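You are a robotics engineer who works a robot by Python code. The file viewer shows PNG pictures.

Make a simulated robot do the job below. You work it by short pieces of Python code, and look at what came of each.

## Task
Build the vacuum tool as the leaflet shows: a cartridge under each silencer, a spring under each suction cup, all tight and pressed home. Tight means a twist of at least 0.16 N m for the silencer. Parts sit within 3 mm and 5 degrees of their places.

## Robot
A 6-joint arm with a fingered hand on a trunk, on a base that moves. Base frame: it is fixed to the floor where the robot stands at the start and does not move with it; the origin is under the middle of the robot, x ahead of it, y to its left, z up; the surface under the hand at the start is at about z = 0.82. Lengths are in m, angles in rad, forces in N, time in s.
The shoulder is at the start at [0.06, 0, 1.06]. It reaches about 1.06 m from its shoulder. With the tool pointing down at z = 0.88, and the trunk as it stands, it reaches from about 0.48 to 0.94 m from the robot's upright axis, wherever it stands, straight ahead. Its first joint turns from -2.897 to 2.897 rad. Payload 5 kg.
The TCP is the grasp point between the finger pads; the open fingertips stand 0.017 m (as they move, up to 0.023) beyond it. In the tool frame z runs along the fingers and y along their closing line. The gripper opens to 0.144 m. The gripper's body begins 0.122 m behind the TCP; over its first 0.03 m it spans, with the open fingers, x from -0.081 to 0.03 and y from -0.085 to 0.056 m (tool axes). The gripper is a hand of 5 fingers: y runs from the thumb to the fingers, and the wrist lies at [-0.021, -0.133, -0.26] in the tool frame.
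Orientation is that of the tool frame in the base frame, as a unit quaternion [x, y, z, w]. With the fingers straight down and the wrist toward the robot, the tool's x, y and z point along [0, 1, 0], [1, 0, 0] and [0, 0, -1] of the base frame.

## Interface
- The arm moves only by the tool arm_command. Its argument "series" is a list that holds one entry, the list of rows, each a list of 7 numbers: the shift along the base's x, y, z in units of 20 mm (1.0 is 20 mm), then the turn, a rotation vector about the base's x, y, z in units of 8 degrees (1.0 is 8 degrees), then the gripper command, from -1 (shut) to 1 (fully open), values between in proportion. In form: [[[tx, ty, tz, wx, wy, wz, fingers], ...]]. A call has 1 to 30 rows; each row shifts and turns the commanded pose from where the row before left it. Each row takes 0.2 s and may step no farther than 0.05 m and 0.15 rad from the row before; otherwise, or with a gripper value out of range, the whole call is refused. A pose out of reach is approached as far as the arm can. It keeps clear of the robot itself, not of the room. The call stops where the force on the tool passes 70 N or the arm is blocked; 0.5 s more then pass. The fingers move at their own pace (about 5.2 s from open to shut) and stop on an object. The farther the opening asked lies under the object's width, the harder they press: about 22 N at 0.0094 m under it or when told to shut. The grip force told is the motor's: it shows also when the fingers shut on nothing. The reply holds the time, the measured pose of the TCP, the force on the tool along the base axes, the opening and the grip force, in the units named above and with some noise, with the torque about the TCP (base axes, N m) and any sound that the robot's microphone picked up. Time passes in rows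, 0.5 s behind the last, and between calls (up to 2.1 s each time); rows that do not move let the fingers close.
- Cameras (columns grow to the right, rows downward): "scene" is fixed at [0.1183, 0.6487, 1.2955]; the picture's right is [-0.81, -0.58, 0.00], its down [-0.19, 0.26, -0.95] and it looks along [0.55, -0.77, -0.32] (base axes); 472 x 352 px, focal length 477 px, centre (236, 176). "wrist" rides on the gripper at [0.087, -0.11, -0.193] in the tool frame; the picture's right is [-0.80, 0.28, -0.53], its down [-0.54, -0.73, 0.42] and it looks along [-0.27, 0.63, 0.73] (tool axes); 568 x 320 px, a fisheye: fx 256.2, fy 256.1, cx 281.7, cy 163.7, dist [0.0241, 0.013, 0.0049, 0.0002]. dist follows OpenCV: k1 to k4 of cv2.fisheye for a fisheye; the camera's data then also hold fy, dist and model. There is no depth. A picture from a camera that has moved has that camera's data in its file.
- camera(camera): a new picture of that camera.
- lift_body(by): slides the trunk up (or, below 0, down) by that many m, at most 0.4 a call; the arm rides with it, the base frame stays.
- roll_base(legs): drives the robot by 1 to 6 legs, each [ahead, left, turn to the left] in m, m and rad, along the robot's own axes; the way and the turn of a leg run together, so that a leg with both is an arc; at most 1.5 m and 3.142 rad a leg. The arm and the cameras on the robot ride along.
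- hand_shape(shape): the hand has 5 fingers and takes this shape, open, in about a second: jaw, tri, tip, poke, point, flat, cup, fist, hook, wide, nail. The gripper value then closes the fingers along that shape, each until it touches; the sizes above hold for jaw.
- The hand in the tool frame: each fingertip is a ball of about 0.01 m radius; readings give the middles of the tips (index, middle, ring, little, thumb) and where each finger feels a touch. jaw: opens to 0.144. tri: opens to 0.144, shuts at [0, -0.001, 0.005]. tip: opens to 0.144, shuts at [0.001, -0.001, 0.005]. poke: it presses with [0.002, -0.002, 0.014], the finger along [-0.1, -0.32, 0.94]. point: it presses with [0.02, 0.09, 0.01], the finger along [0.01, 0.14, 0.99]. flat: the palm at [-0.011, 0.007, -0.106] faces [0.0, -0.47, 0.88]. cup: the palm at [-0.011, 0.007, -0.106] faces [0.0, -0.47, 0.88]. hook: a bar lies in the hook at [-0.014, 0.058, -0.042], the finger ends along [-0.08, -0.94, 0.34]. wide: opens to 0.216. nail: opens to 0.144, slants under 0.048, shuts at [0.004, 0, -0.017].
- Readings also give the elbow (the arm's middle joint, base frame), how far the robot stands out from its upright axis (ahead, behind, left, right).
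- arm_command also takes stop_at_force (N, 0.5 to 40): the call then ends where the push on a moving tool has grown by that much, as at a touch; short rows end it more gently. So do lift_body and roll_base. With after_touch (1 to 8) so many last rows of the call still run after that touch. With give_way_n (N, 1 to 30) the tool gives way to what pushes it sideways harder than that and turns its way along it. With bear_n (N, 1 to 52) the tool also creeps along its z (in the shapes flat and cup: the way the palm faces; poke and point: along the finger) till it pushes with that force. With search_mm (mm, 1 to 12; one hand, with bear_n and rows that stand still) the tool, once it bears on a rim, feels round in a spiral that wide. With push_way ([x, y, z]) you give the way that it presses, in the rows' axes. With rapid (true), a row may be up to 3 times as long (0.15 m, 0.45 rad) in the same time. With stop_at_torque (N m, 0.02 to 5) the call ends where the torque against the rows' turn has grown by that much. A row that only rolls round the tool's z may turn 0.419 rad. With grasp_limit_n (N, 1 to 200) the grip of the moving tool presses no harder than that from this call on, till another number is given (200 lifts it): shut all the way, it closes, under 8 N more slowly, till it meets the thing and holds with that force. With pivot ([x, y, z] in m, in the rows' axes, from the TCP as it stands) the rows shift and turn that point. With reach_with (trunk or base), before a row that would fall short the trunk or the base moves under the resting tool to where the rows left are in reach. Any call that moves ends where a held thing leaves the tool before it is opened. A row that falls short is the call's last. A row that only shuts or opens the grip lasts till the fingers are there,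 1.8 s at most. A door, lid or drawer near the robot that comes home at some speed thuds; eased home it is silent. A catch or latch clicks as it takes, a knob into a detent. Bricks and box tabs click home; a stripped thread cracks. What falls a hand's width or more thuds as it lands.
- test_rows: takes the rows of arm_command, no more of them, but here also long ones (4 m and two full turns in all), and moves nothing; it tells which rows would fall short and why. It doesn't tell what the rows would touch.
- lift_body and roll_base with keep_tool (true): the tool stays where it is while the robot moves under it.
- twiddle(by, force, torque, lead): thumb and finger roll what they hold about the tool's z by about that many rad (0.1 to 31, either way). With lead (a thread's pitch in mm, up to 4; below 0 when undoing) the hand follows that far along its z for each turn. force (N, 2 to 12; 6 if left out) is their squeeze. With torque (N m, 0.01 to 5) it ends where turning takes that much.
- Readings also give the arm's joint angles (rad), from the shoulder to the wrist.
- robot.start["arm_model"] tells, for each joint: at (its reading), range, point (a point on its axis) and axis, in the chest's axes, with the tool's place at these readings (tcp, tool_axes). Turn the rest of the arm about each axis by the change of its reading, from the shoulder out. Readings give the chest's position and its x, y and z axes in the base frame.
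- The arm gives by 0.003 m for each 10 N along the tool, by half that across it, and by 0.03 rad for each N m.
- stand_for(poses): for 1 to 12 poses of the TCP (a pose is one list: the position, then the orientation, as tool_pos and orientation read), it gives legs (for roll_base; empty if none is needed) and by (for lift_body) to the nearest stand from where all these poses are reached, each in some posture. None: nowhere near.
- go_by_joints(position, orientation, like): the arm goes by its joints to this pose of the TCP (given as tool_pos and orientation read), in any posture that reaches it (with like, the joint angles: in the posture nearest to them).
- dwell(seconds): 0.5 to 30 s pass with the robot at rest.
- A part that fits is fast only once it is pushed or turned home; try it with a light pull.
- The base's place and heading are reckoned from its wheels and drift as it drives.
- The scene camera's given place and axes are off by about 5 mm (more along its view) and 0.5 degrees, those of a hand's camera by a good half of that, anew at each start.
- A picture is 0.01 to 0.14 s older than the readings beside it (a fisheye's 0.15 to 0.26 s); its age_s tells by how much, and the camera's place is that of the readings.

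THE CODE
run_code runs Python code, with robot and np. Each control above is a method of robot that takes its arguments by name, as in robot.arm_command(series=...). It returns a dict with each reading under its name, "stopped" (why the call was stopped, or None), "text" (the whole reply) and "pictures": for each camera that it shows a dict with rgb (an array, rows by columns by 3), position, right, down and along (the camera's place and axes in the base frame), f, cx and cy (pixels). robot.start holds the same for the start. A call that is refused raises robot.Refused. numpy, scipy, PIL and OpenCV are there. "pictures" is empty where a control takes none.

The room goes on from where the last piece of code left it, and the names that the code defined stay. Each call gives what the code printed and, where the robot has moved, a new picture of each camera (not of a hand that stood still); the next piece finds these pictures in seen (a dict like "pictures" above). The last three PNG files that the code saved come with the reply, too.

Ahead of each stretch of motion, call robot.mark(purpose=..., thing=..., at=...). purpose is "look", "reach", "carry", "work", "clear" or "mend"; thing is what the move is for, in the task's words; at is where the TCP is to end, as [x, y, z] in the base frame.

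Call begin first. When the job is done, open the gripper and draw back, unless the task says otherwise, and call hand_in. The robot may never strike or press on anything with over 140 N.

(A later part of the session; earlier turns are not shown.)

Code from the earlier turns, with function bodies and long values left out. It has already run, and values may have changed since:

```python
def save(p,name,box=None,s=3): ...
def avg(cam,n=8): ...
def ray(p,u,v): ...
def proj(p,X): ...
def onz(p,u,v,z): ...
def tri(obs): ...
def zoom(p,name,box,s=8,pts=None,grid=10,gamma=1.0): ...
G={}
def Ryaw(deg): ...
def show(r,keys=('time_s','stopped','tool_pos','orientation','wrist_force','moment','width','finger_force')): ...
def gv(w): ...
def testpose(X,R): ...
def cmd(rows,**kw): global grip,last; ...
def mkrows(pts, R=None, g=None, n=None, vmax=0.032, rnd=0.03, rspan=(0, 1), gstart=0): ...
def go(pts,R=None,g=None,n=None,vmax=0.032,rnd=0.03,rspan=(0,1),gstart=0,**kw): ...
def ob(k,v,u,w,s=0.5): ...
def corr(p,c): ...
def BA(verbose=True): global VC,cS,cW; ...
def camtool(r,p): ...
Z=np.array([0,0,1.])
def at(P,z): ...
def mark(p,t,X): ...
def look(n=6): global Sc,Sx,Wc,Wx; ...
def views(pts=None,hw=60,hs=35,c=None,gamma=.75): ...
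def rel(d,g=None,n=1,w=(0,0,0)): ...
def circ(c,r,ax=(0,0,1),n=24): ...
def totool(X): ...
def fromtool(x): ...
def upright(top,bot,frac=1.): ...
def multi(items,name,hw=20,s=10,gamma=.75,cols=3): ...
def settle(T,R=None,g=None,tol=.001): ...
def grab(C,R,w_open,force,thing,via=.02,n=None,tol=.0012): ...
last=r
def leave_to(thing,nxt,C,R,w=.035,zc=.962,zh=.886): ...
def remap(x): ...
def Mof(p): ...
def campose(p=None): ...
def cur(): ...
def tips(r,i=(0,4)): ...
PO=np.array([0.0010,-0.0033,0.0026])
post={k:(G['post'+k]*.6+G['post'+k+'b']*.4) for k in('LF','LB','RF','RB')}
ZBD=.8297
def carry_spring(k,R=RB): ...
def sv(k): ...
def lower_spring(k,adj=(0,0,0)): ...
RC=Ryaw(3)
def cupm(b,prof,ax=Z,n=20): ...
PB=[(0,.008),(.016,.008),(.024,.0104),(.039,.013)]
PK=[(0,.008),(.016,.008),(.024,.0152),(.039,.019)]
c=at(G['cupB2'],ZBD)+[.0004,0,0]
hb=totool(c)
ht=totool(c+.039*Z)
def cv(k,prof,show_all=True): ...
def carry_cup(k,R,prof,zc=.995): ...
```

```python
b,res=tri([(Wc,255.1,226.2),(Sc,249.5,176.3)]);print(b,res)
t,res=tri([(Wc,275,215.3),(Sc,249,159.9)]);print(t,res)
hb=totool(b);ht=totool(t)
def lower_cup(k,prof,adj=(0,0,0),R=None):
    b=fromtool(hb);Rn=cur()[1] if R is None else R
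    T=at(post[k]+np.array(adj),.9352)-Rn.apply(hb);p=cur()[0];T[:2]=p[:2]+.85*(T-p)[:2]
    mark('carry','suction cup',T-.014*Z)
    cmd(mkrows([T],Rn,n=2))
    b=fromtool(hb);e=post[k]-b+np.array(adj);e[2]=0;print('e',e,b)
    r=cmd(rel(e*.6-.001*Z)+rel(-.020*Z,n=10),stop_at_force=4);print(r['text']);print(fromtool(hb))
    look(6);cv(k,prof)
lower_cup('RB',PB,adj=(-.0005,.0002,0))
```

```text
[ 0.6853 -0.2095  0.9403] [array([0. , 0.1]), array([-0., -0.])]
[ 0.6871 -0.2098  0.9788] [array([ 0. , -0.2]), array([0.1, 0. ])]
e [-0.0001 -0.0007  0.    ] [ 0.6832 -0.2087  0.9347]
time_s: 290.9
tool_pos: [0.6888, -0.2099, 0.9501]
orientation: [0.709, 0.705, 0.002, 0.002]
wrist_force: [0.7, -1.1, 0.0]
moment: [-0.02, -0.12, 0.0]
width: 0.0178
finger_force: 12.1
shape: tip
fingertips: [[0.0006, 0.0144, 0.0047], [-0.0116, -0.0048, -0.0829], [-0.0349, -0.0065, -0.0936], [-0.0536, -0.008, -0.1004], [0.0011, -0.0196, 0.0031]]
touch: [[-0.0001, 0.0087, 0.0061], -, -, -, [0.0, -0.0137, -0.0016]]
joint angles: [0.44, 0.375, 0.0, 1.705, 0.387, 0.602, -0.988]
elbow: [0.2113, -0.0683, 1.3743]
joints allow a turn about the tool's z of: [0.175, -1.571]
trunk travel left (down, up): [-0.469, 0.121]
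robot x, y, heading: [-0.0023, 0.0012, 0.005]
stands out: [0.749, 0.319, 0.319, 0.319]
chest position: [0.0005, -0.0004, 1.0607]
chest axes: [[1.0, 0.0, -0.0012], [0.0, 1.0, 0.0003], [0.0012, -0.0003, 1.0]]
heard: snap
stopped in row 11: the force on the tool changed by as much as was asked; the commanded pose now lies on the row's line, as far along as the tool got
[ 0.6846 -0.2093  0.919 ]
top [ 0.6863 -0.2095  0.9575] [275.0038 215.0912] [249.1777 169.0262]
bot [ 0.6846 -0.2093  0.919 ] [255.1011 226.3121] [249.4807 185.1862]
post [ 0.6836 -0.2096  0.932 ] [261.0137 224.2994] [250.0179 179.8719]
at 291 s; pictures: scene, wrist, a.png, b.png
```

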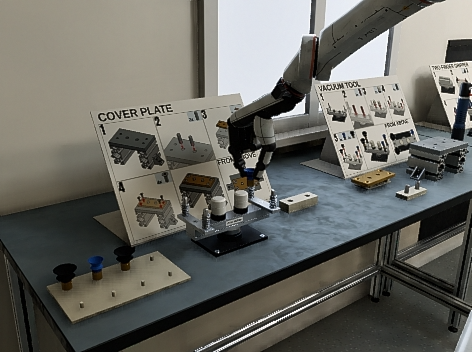

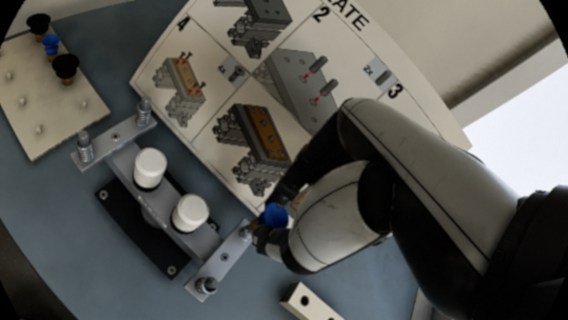

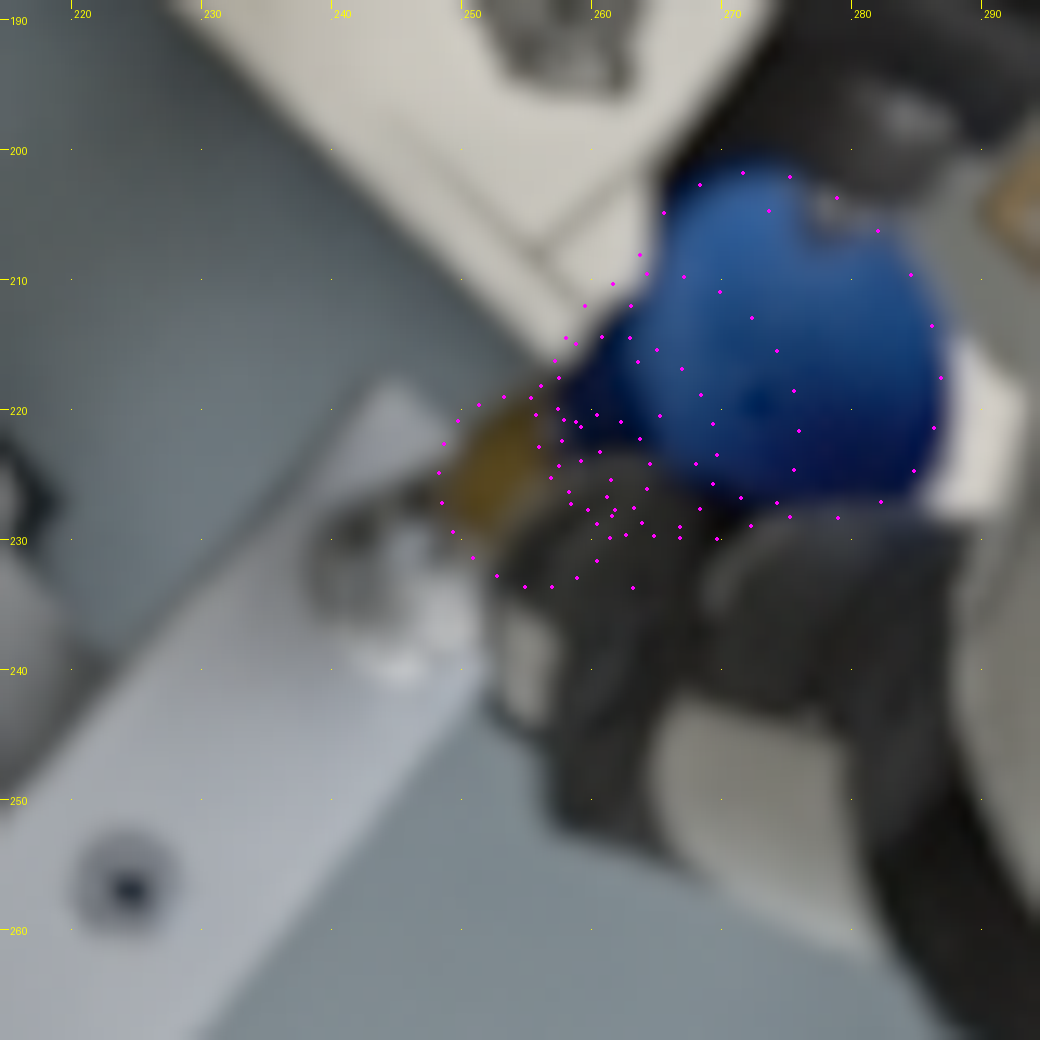

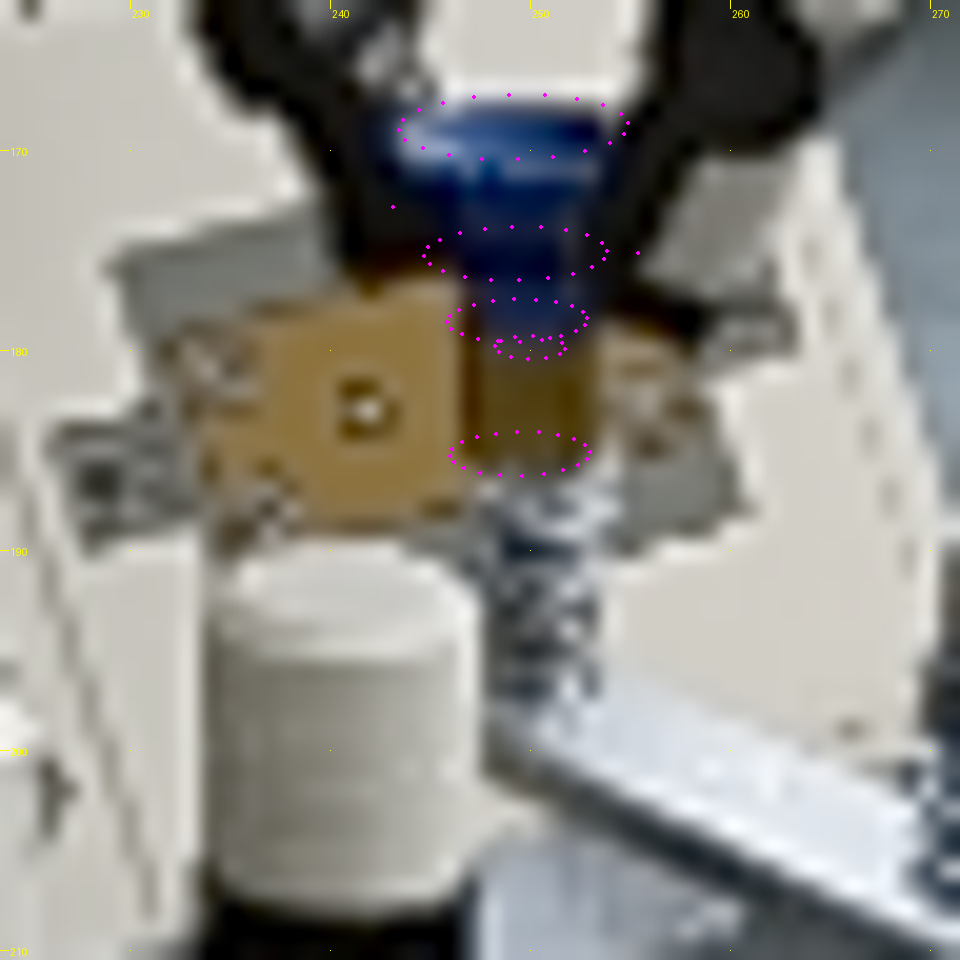

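```python
def brief(r):
    print([l for l in r['text'].split('\n') if l.startswith(('wrist_force','mean force','heard','stopped','width'))],fromtool(hb))
def press_pull():
    p=cur()[0];mark('work','suction cup',p)
    r=cmd(rel(-.009*Z,n=4),stop_at_force=10);brief(r)
    r=cmd(rel((p[2]-cur()[0][2]+.005)*Z,n=3)+rel([0,0,0],n=2));brief(r)
press_pull();look();cv('RB',PB)
```

```text
['wrist_force: [0.7, 0.2, 2.1]', 'width: 0.0153', "stopped in row 4: the force on the tool changed by as much as was asked; the commanded pose now lies on the row's line, as far along as the tool got"] [ 0.6837 -0.21    0.9194]
['wrist_force: [1.4, 0.5, -7.3]', 'mean force: [2.0, 0.03, -5.87]', 'width: 0.0145'] [ 0.6837 -0.2088  0.9202]
top [ 0.6856 -0.2091  0.9587] [275.0038 215.0912] [249.3648 168.6353]
bot [ 0.6837 -0.2088  0.9202] [255.1011 226.3121] [249.7089 184.82  ]
post [ 0.6836 -0.2096  0.932 ] [261.066  224.0626] [250.0179 179.8719]
at 293 s; pictures: scene, wrist, a.png, b.png
```

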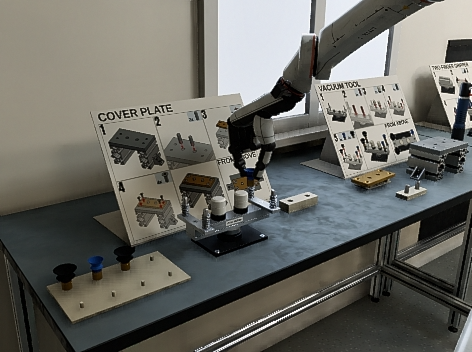

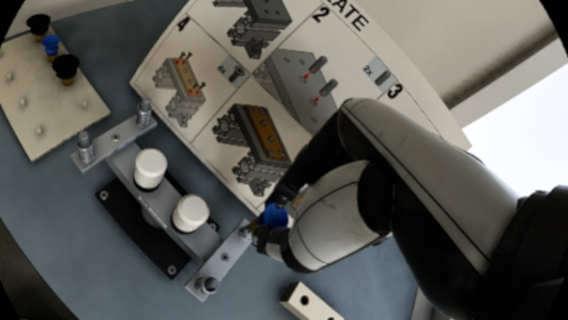

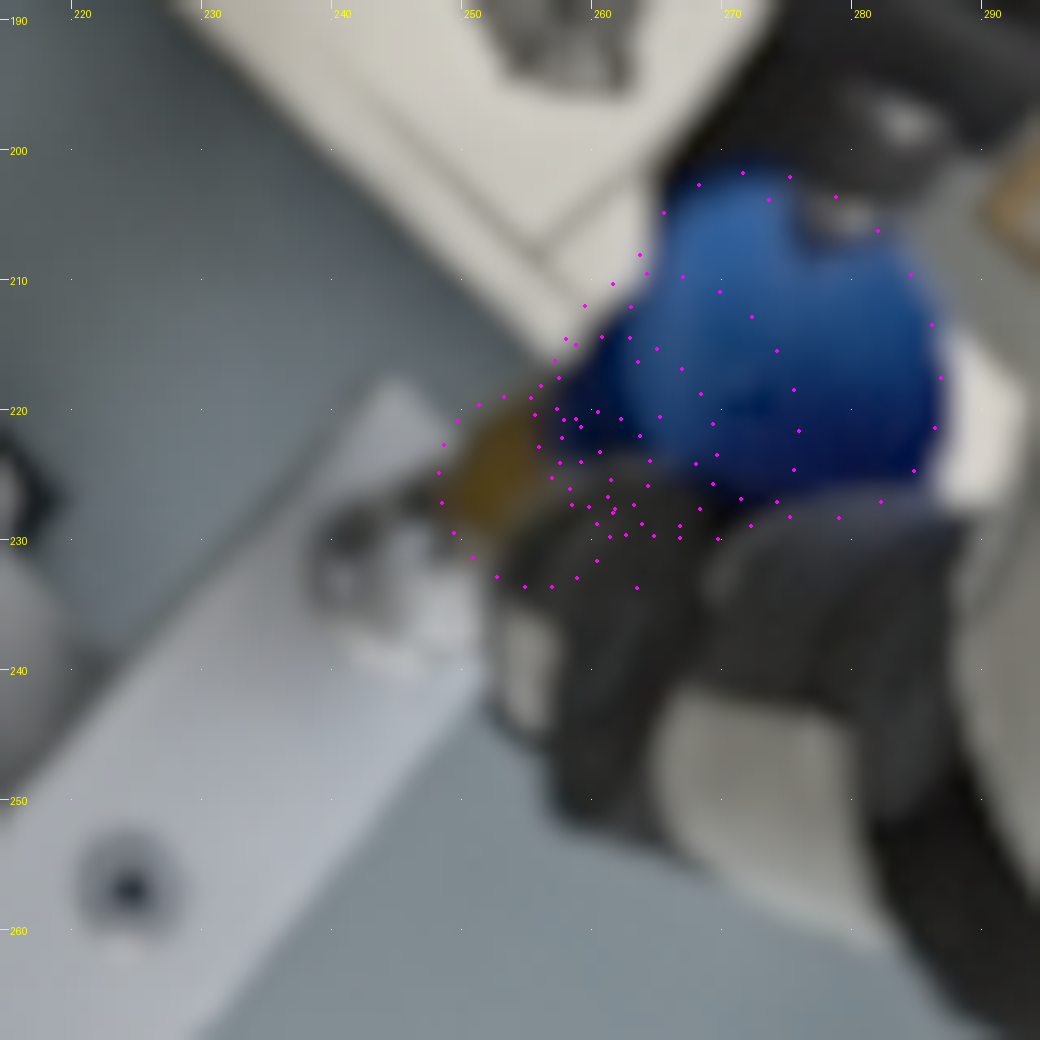

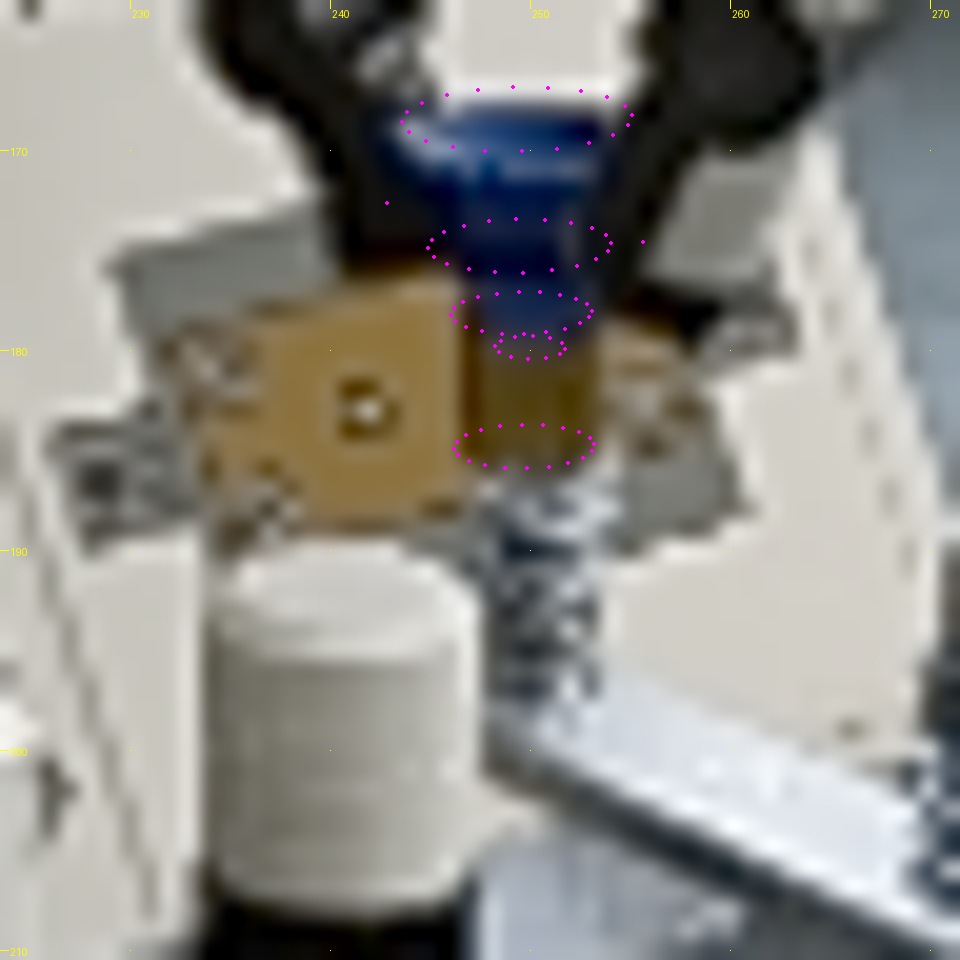

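```python
def leave_cup(nxt,C,R,w,zh=.90,zc=.955):
    p,_=cur();mark('clear','suction cup',at(p,1.0));cmd(rel(-.002*Z,gv(w))+rel([0,0,0],gv(w)))
    p,_=cur();T=at(C-R.apply(PO),zh)
    rows=mkrows([at(p,1.005),at(T,zc),T],R,gv(w),rnd=.035,rspan=(.15,.8))
    t=robot.test_rows(series=[[[float(x) for x in q] for q in rows]])['text']
    if not t.startswith('every'): print(t);return
    mark('reach',nxt,at(T,.861));r=cmd(rows);show(r);print(r['fingertips'],r['joint angles'],r.get('heard'))
    look()
RC=Ryaw(0)
leave_cup('suction cup',G['cupB1'],RC,.043)
c=at(G['cupB1'],ZBD)
views(cupm(c,PB),hw=40,hs=25,c=G['cupB1'],gamma=.6);print(proj(Wc,c),proj(Wc,c+.039*Z))
zoom(Sc,'c.png',(170,150,290,250),9)
```

```text
{'time_s': 299.6, 'stopped': None, 'tool_pos': [0.7732, 0.1638, 0.8994], 'orientation': [0.708, 0.707, 0.002, 0.001], 'wrist_force': [0.6, -0.4, -0.4], 'moment': [0.0, -0.01, 0.01], 'width': 0.0412, 'finger_force': 0.0}
[[0.0007, 0.0315, 0.0058], [-0.0116, -0.0057, -0.0669], [-0.0359, -0.0103, -0.0783], [-0.0513, -0.0106, -0.0884], [-0.0001, -0.0329, 0.0042]] [-0.241, 0.564, 0.0, 1.546, -0.478, 0.482, 0.4] None
[239.6362 234.2132] [254.6243 226.665 ]
at 300 s; pictures: scene, wrist, a.png, b.png, c.png
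```

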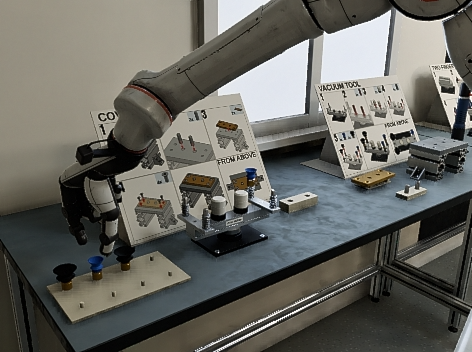

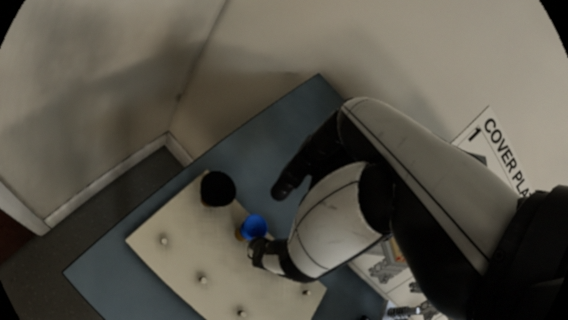

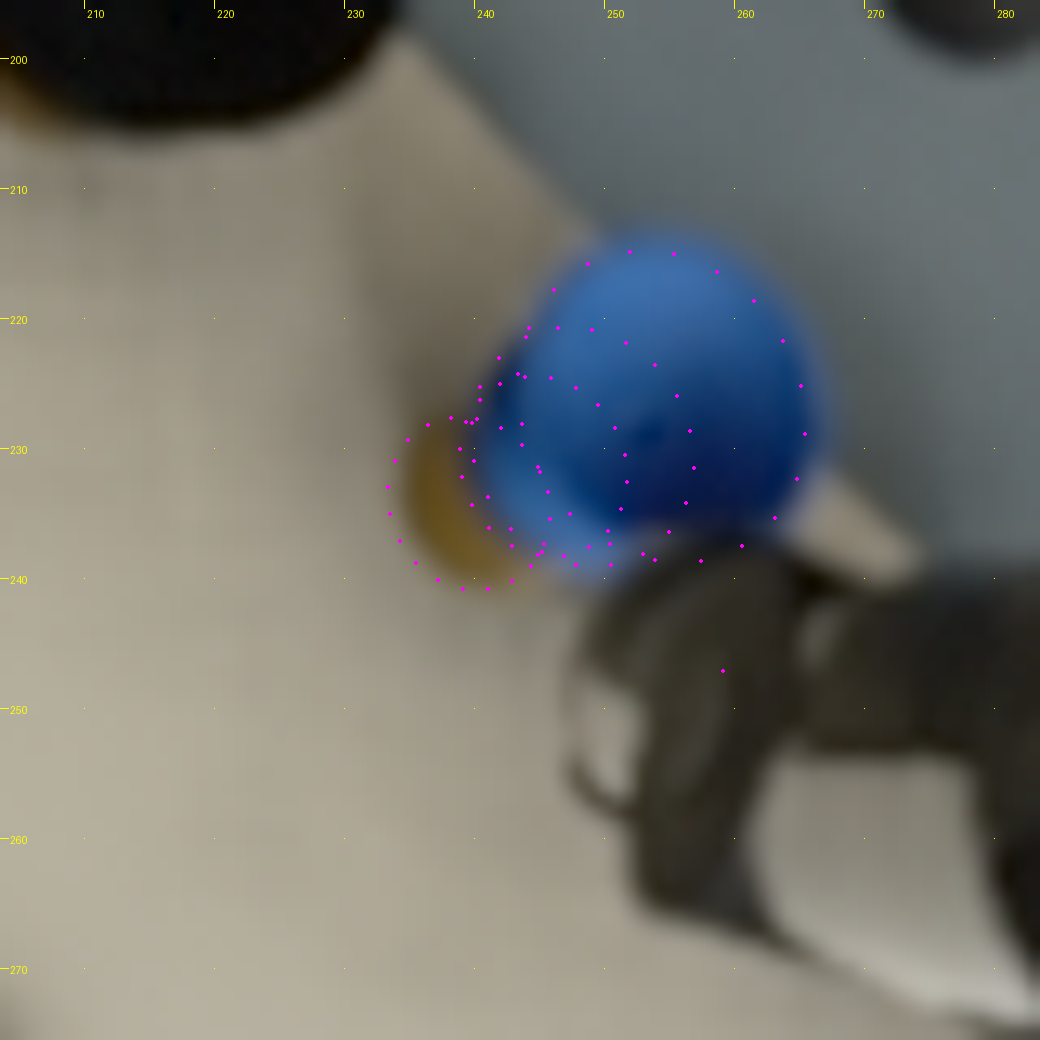

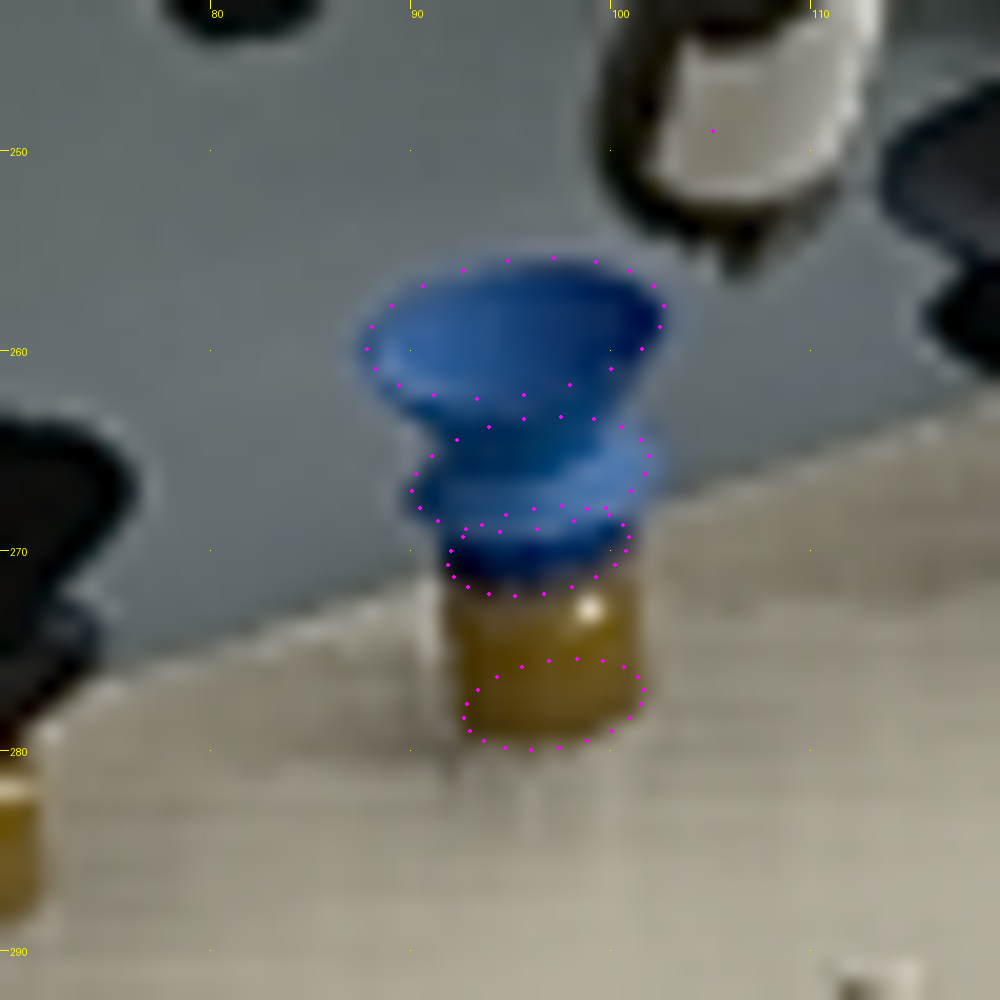

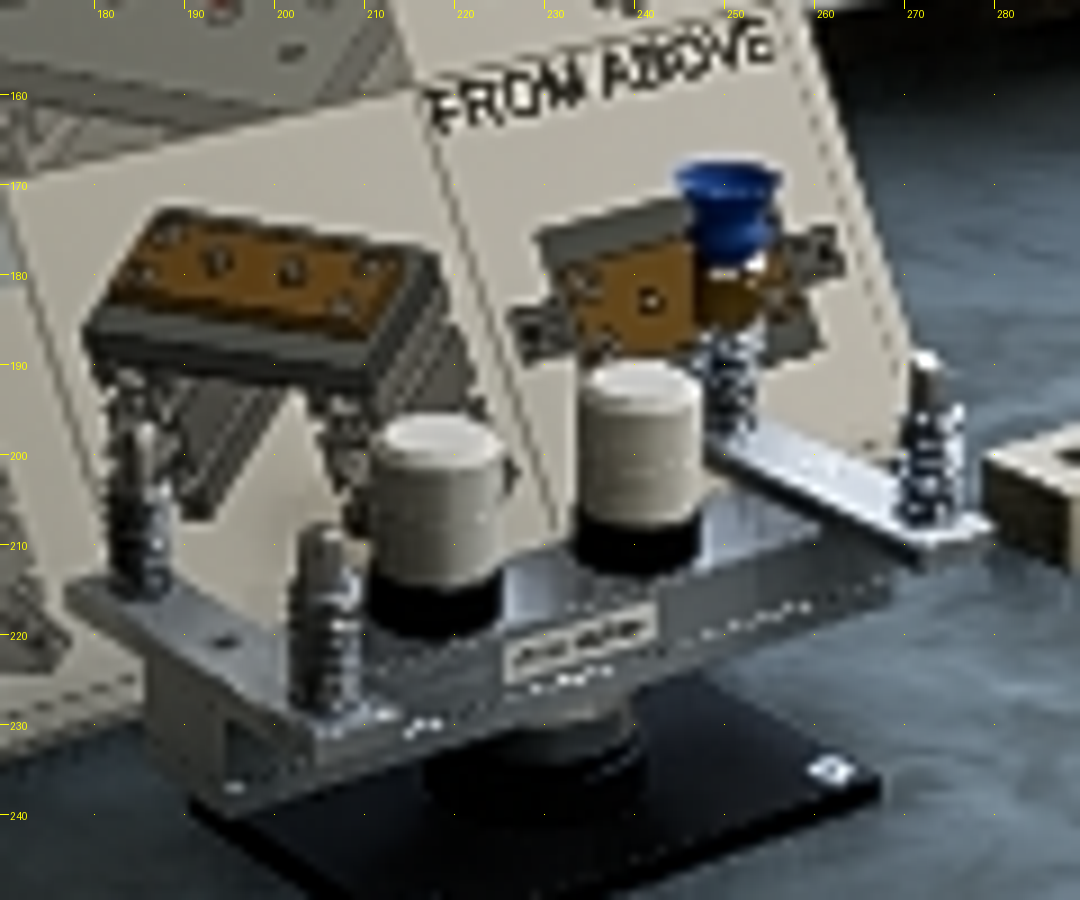

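```python
c=c*.3+.7*onz(Wc,240.5,234,ZBD);print(c)
ok=grab(c+.0285*Z,RC,.043,12,'suction cup',via=.02,n=5,tol=.0008)
tc=last.get('touch')
if ok and tc and tc[0] and tc[4]:
    hb=totool(c);ht=totool(c+.039*Z);print(hb,ht)
    carry_cup('RF',Ryaw(12),PB)
else:
    look();views(cupm(c,PB),hw=40,hs=25,gamma=.6)
```

```text
[0.7701 0.1643 0.8297]
{'time_s': 301.8, 'stopped': None, 'tool_pos': [0.7742, 0.1621, 0.8614], 'orientation': [0.708, 0.707, 0.002, 0.001], 'wrist_force': [-0.2, -0.6, -0.6], 'moment': [0.06, 0.0, 0.01], 'width': 0.0412, 'finger_force': 0.0}
err [0.0009 0.0004 0.0005] tips [0.0007 0.0315 0.0058] [-0.0001 -0.0329  0.0042]
{'time_s': 303.6, 'stopped': None, 'tool_pos': [0.7749, 0.1634, 0.8594], 'orientation': [0.708, 0.707, 0.002, 0.001], 'wrist_force': [0.5, -0.8, 0.0], 'moment': [0.0, 0.01, -0.01], 'width': 0.0126, 'finger_force': 11.0}
[0.0017, 0.0155, 0.006] [0.0002, -0.0211, 0.004] [[0.0017, 0.0099, 0.0032], None, None, None, [-0.0004, -0.0134, -0.0004]] obj in tool [-0.0001 -0.0041  0.0017]
[-0.0001 -0.0042  0.0302] [-0.     -0.004  -0.0088]
{'time_s': 304.6, 'stopped': None, 'tool_pos': [0.7744, 0.1639, 0.8748], 'orientation': [0.708, 0.707, 0.002, 0.001], 'wrist_force': [0.7, 0.0, -0.4], 'moment': [0.01, -0.01, 0.0], 'width': 0.0125, 'finger_force': 12.6}
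{'time_s': 310.3, 'stopped': None, 'tool_pos': [0.6167, -0.1857, 0.9717], 'orientation': [0.631, 0.776, 0.0, 0.001], 'wrist_force': [1.2, -1.1, -0.5], 'moment': [-0.02, -0.02, 0.0], 'width': 0.0126, 'finger_force': 11.8}
[0.0017, 0.0155, 0.006] [0.001, -0.0206, 0.0041] [[0.0016, 0.0104, 0.0032], None, None, None, [0.0011, -0.014, 0.0009]] [0.501, 0.208, 0.0, 1.874, 0.496, 0.768, -1.379]
top [ 0.6116 -0.1869  0.9809] [275.799  216.9125] [272.5953 167.7783]
bot [ 0.6115 -0.1869  0.9419] [256.3414 226.7893] [272.104  185.0173]
post [ 0.6104 -0.1872  0.932 ] [251.8268 229.788 ] [272.4691 189.3785]
at 310 s; pictures: scene, wrist, a.png, b.png
```

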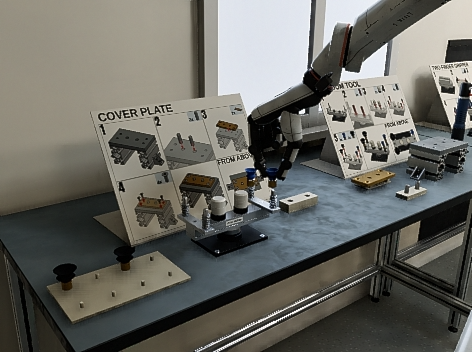

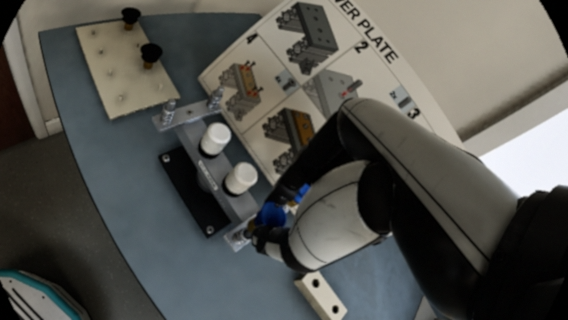

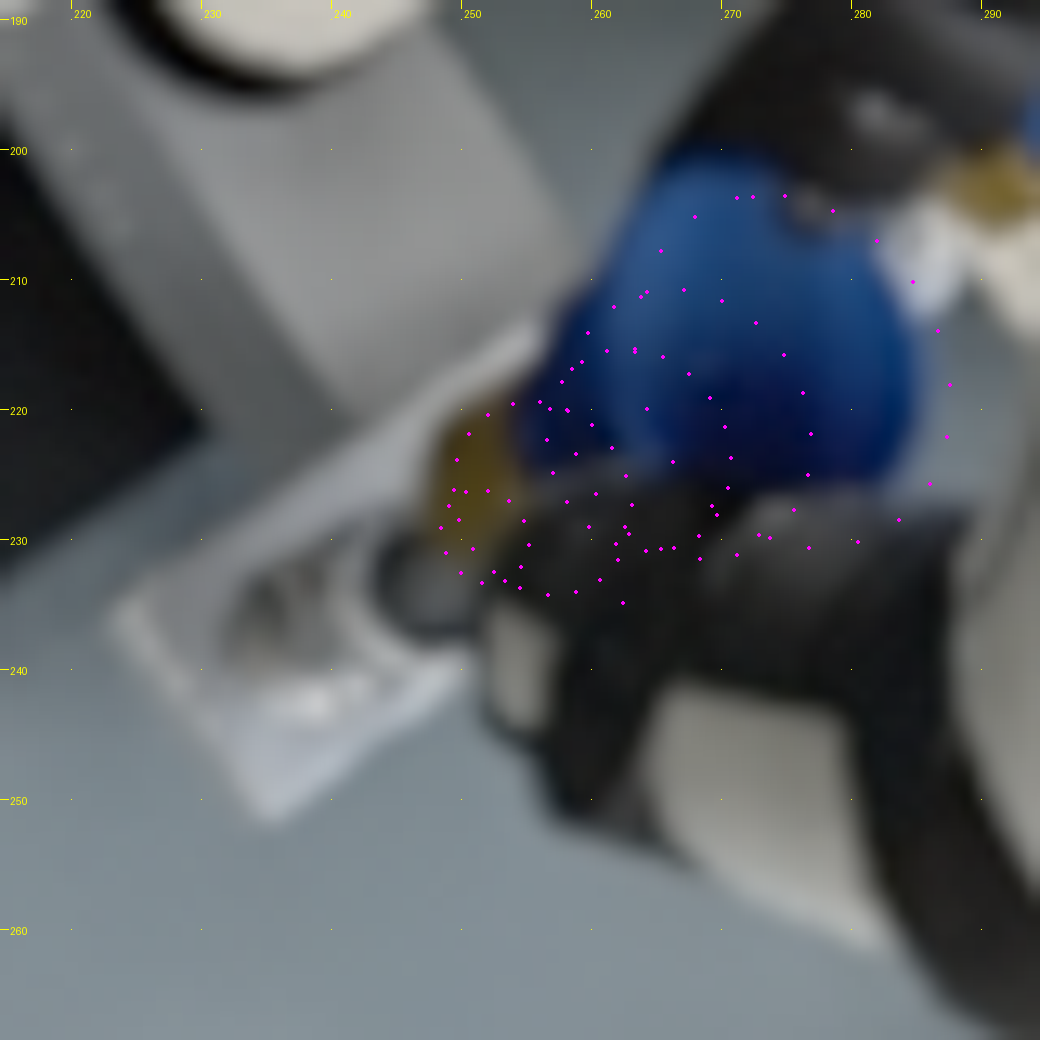

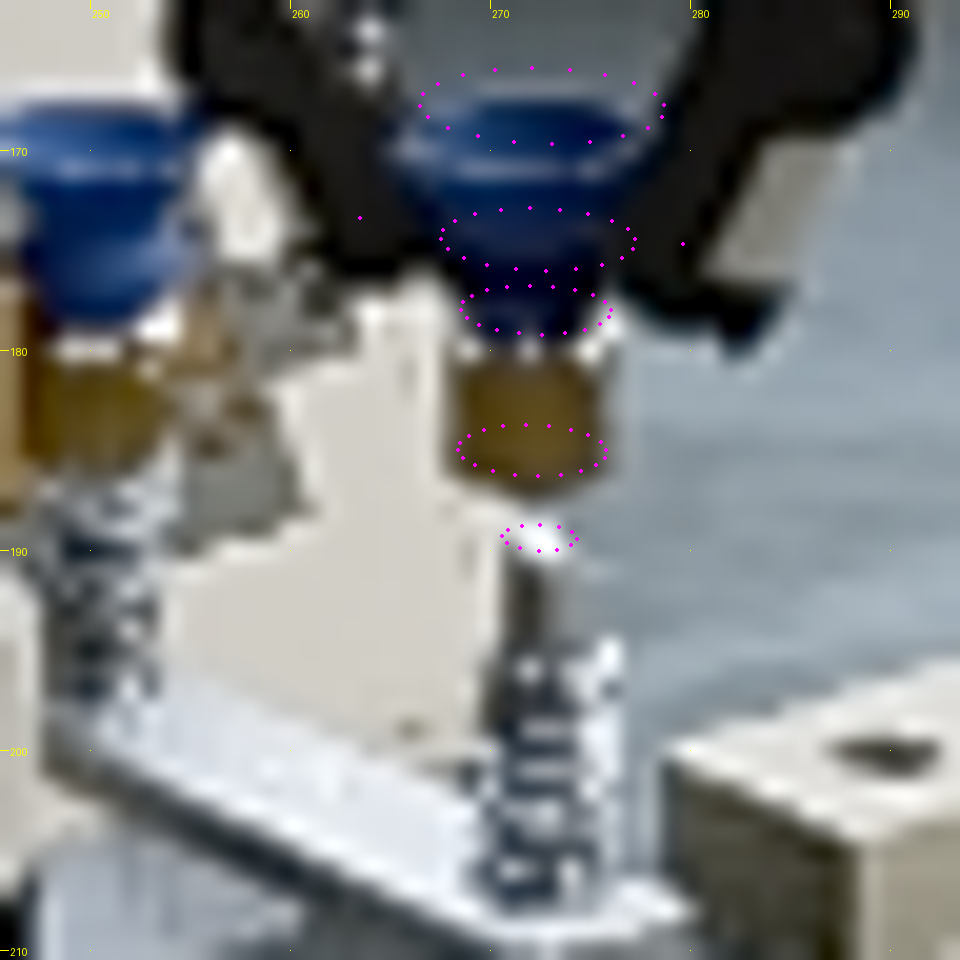

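```python
b,res=tri([(Wc,254.2,226.3),(Sc,271.9,186)]);print(b,res)
t,res=tri([(Wc,273,215),(Sc,271.7,169.2)]);print(t,res)
hb=totool(b);ht=totool(t)
def seat_cup(k,prof,adj=(0,0,0),R=None):
    Rn=cur()[1] if R is None else R
    T=at(post[k]+np.array(adj),.9352)-Rn.apply(hb);p=cur()[0];T[:2]=p[:2]+.85*(T-p)[:2]
    mark('carry','suction cup',T-.010*Z)
    cmd(mkrows([T],Rn,n=2))
    b=fromtool(hb);e=post[k]-b+np.array(adj);e[2]=0;print('e',e,b)
    r=cmd(rel(e*.6-.001*Z)+rel(-(b[2]-.001-.9245)*Z,n=4),stop_at_force=3.5);brief(r)
    if 'stopped in' not in r['text'] and fromtool(hb)[2]<.9275:
        mark('work','suction cup',T-.016*Z)
        r=cmd(rel(-.016*Z,n=8),stop_at_force=10);brief(r)
        if 'snap' in r['text']:
            r=cmd(rel(.005*Z,n=3)+rel([0,0,0],n=2));brief(r)
    look(6);cv(k,prof)
seat_cup('RF',PB,adj=(-.0004,0,0),R=upright(t,b,.6))
```

```text
[ 0.611  -0.1851  0.9403] [array([-0. ,  0.1]), array([-0., -0.])]
[ 0.6126 -0.1844  0.9783] [array([-0.1,  0.3]), array([-0.1, -0.1])]
e [ 0.0009 -0.0002  0.    ] [ 0.6091 -0.187   0.9346]
['wrist_force: [1.1, 0.0, -0.1]', 'width: 0.0127', "stopped in row 5: the force on the tool changed by as much as was asked; the commanded pose now lies on the row's line, as far along as the tool got"] [ 0.6102 -0.187   0.9312]
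top [ 0.6108 -0.1863  0.9692] [272.8972 215.2642] [272.619 173.091]
bot [ 0.6102 -0.187   0.9312] [254.1634 226.4055] [272.4663 189.7565]
post [ 0.6104 -0.1872  0.932 ] [254.7347 226.2513] [272.4691 189.3785]
at 312 s; pictures: scene, wrist, a.png, b.png
```

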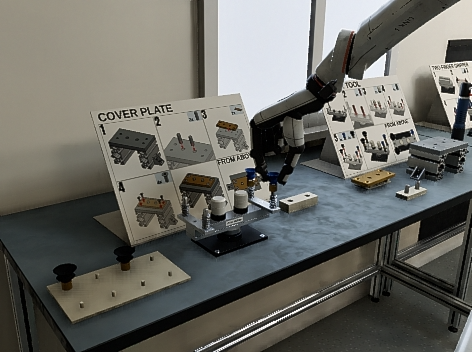

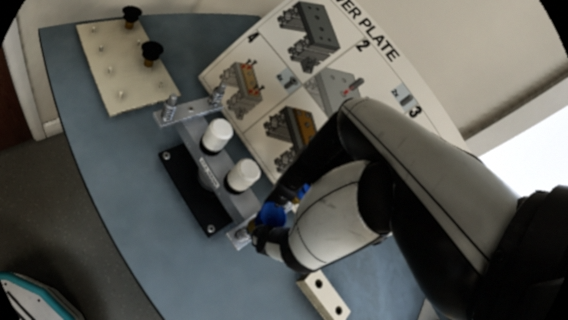

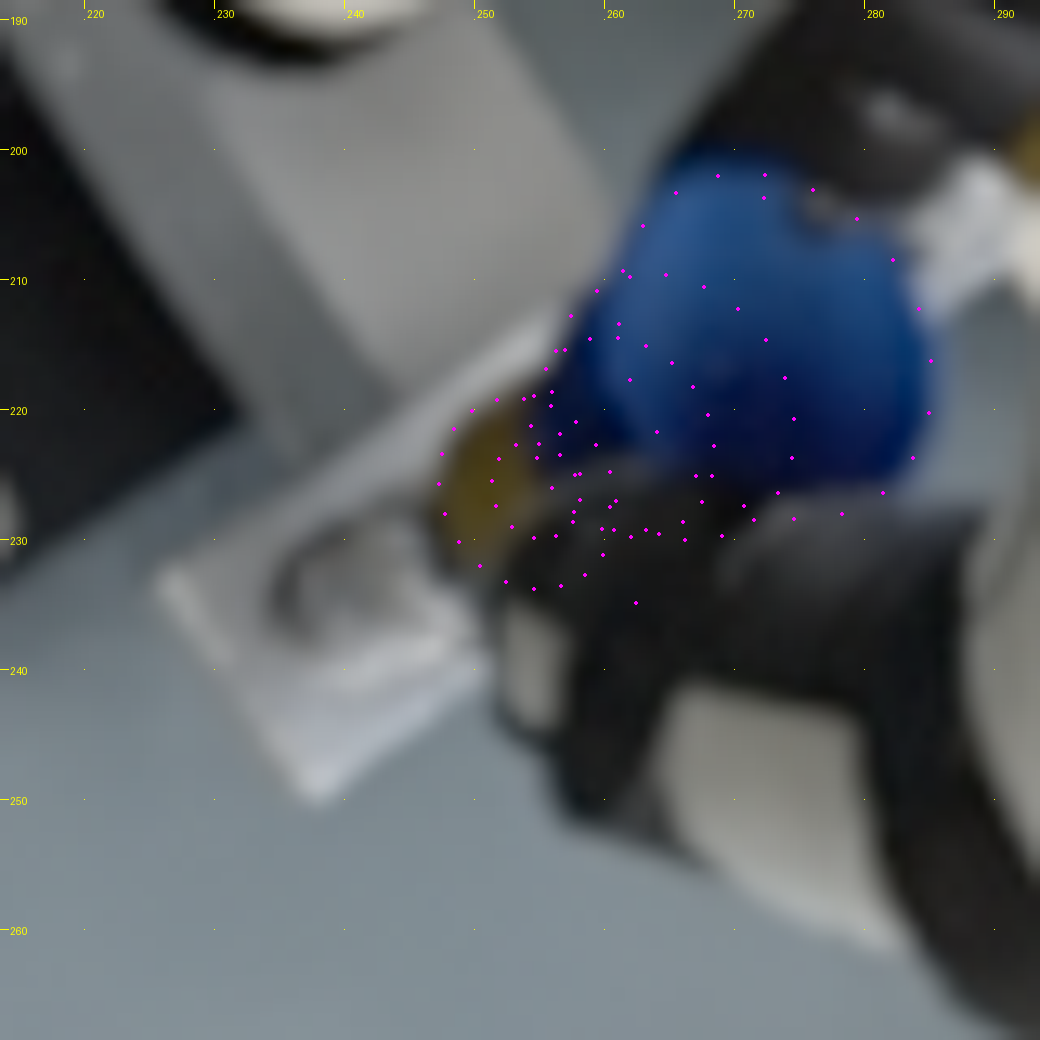

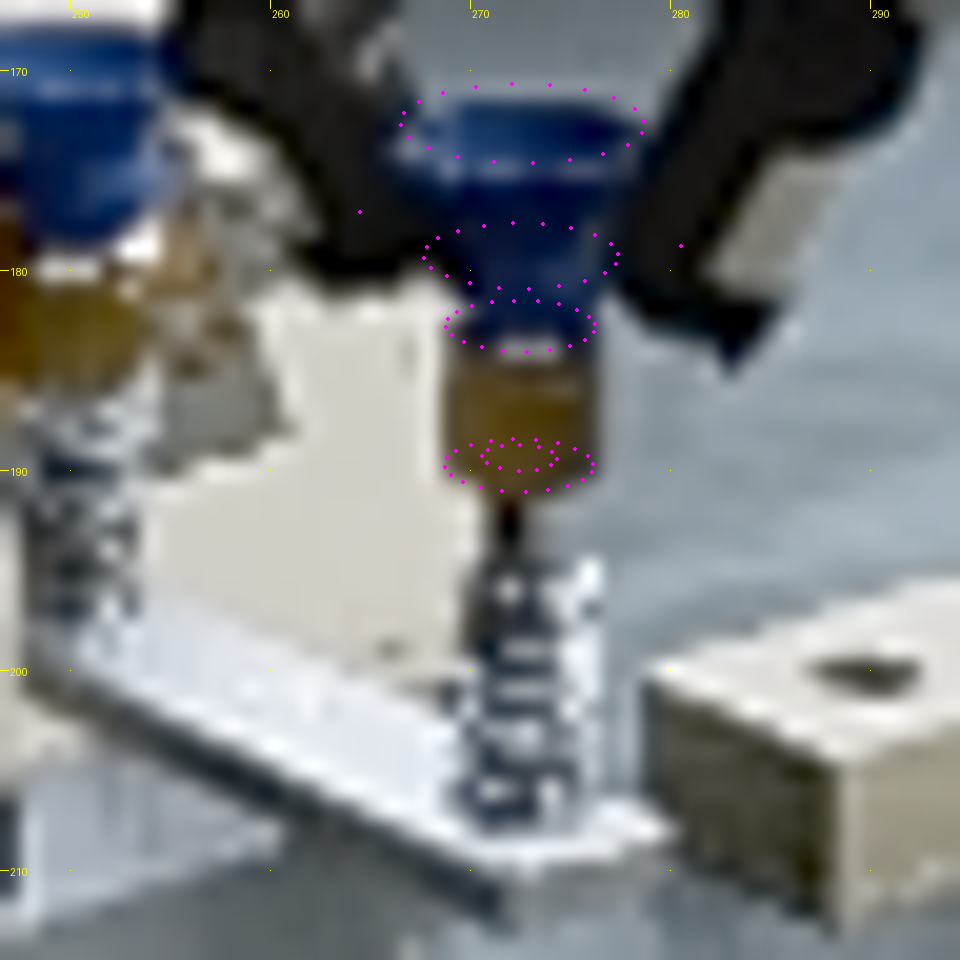

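```python
print(last['text'])
kk=['scrR','scrL','holeL','barRFo','barRFi','bdFR']
multi([(Wc,G[k],[G[k]]) for k in kk],'a.png',hw=12,s=18)
print({k:proj(Wc,G[k]) for k in kk})
print(G['postRF'],G['postRFb'],G['barRFo'],G['barRFi'],post)
```

```text
time_s: 312.5
tool_pos: [0.6134, -0.1875, 0.9612]
orientation: [0.628, 0.778, 0.01, 0.007]
wrist_force: [1.1, 0.0, -0.1]
moment: [-0.02, 0.01, 0.03]
width: 0.0127
finger_force: 12.2
shape: tip
fingertips: [[0.0018, 0.0153, 0.006], [-0.0123, -0.0035, -0.0842], [-0.0359, -0.0057, -0.0924], [-0.0525, -0.0075, -0.1], [0.001, -0.0206, 0.0041]]
touch: [[0.0024, 0.0102, 0.0036], -, -, -, [0.0011, -0.0133, 0.0009]]
joint angles: [0.515, 0.211, 0.0, 1.904, 0.576, 0.744, -1.461]
elbow: [0.1568, -0.055, 1.3995]
joints allow a turn about the tool's z of: [0.349, -1.396]
trunk travel left (down, up): [-0.469, 0.121]
robot x, y, heading: [-0.0023, 0.0012, 0.005]
stands out: [0.676, 0.319, 0.319, 0.319]
chest position: [0.0009, -0.0003, 1.0595]
chest axes: [[1.0, 0.0, -0.0009], [0.0, 1.0, 0.0002], [0.0009, -0.0002, 1.0]]
stopped in row 5: the force on the tool changed by as much as was asked; the commanded pose now lies on the row's line, as far along as the tool got
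{'scrR': array([209.2717, 227.3778]), 'scrL': array([164.7721, 154.8676]), 'holeL': array([189.248 , 108.0636]), 'barRFo': array([236.0857, 249.7998]), 'barRFi': array([223.8816, 232.1466]), 'bdFR': array([108.5076, 115.3556])}
[ 0.6107 -0.1869  0.9324] [ 0.6098 -0.1876  0.892 ] [ 0.5934 -0.1948  0.8913] [ 0.6009 -0.1714  0.8906] {'LF': array([ 0.6623, -0.0193,  0.932 ]), 'LB': array([ 0.7342, -0.0414,  0.932 ]), 'RF': array([ 0.6104, -0.1872,  0.932 ]), 'RB': array([ 0.6836, -0.2096,  0.932 ])}
at 312 s; pictures: a.png
```

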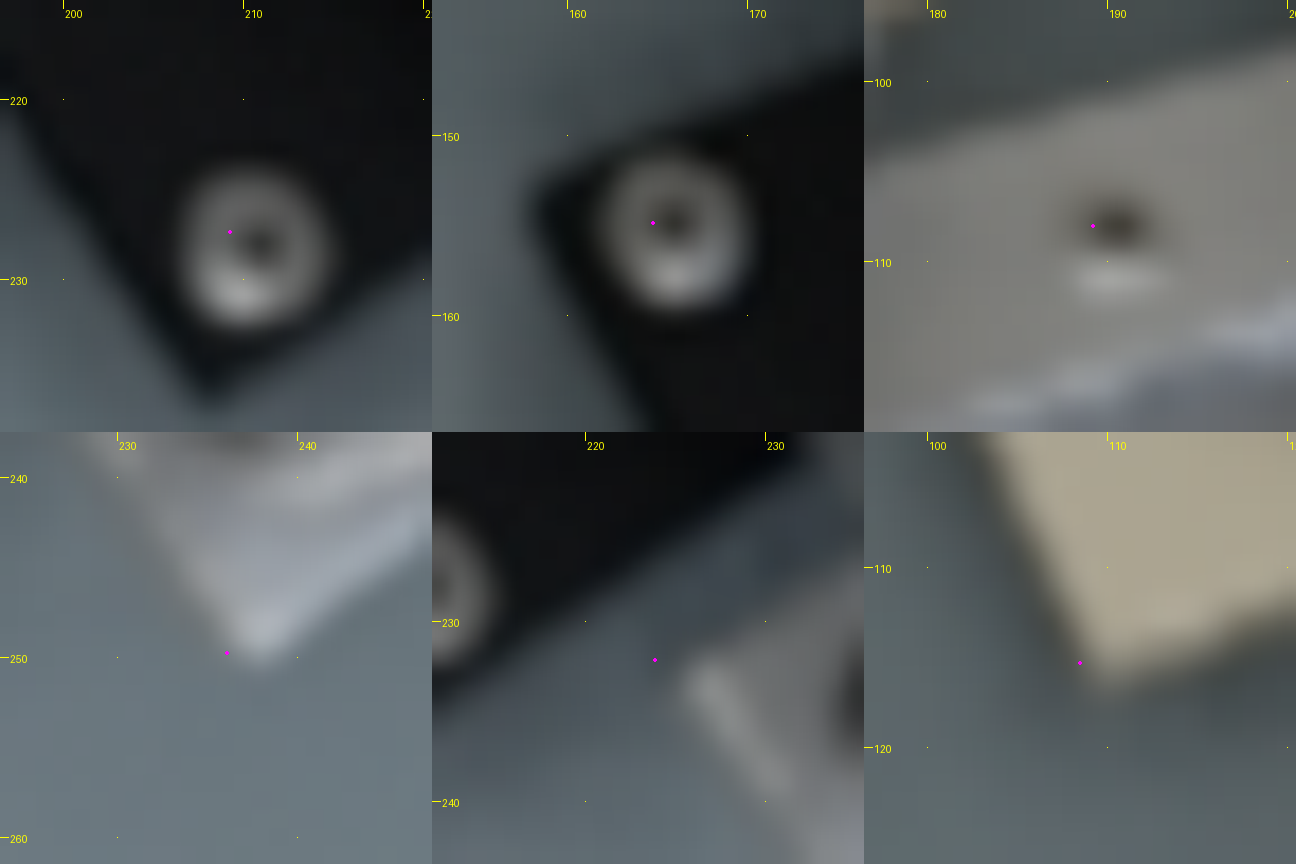

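```python
pl=onz(Wc,256.1,226.8,.932);d=pl-fromtool(hb);d[2]=0;print(pl,d)
v=np.array([.51,-.86,0]);d=v*(d@v)+.5*(d-v*(d@v));print(d)
tgt=fromtool(hb)+d
mark('carry','suction cup',cur()[0]+d-.008*Z)
cmd(rel(.0015*Z+d*.3)+rel(d*.6));b=fromtool(hb);e=tgt-b;e[2]=0;print(b,e)
def finish_cup(k,prof,e):
    b=fromtool(hb)
    r=cmd(rel(e*.6-.001*Z)+rel(-(b[2]-.001-.9245)*Z,n=4),stop_at_force=3.5);brief(r)
    if 'stopped in' not in r['text'] and fromtool(hb)[2]<.9285:
        mark('work','suction cup',cur()[0]-.006*Z)
        r=cmd(rel(-.016*Z,n=8),stop_at_force=10);brief(r)
        if 'snap' in r['text']:
            r=cmd(rel(.005*Z,n=3)+rel([0,0,0],n=2));brief(r)
    look(6);cv(k,prof)
finish_cup('RF',PB,e)
```

```text
[ 0.6109 -0.1887  0.932 ] [ 0.0007 -0.0018  0.    ]
[ 0.0008 -0.0017  0.    ]
[ 0.6103 -0.1869  0.93  ] [ 0.0008 -0.0018  0.    ]
['wrist_force: [0.6, -0.1, -0.1]', 'width: 0.0127'] [ 0.6111 -0.1876  0.927 ]
['wrist_force: [-0.9, 0.5, 1.2]', 'width: 0.0129', 'heard: snap', "stopped in row 8: the force on the tool changed by as much as was asked; the commanded pose now lies on the row's line, as far along as the tool got"] [ 0.6123 -0.1894  0.9178]
['wrist_force: [0.3, 0.7, 0.3]', 'mean force: [0.32, -0.09, -0.92]', 'width: 0.0123', 'heard: pop'] [ 0.6113 -0.1883  0.9242]
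top [ 0.6119 -0.188   0.9622] [272.8972 215.2642] [272.4865 175.8857]
bot [ 0.6113 -0.1883  0.9242] [254.1634 226.4055] [272.2387 192.4938]
post [ 0.6104 -0.1872  0.932 ] [256.3273 224.4658] [272.4691 189.3785]
at 318 s; pictures: scene, wrist, a.png, b.png
```

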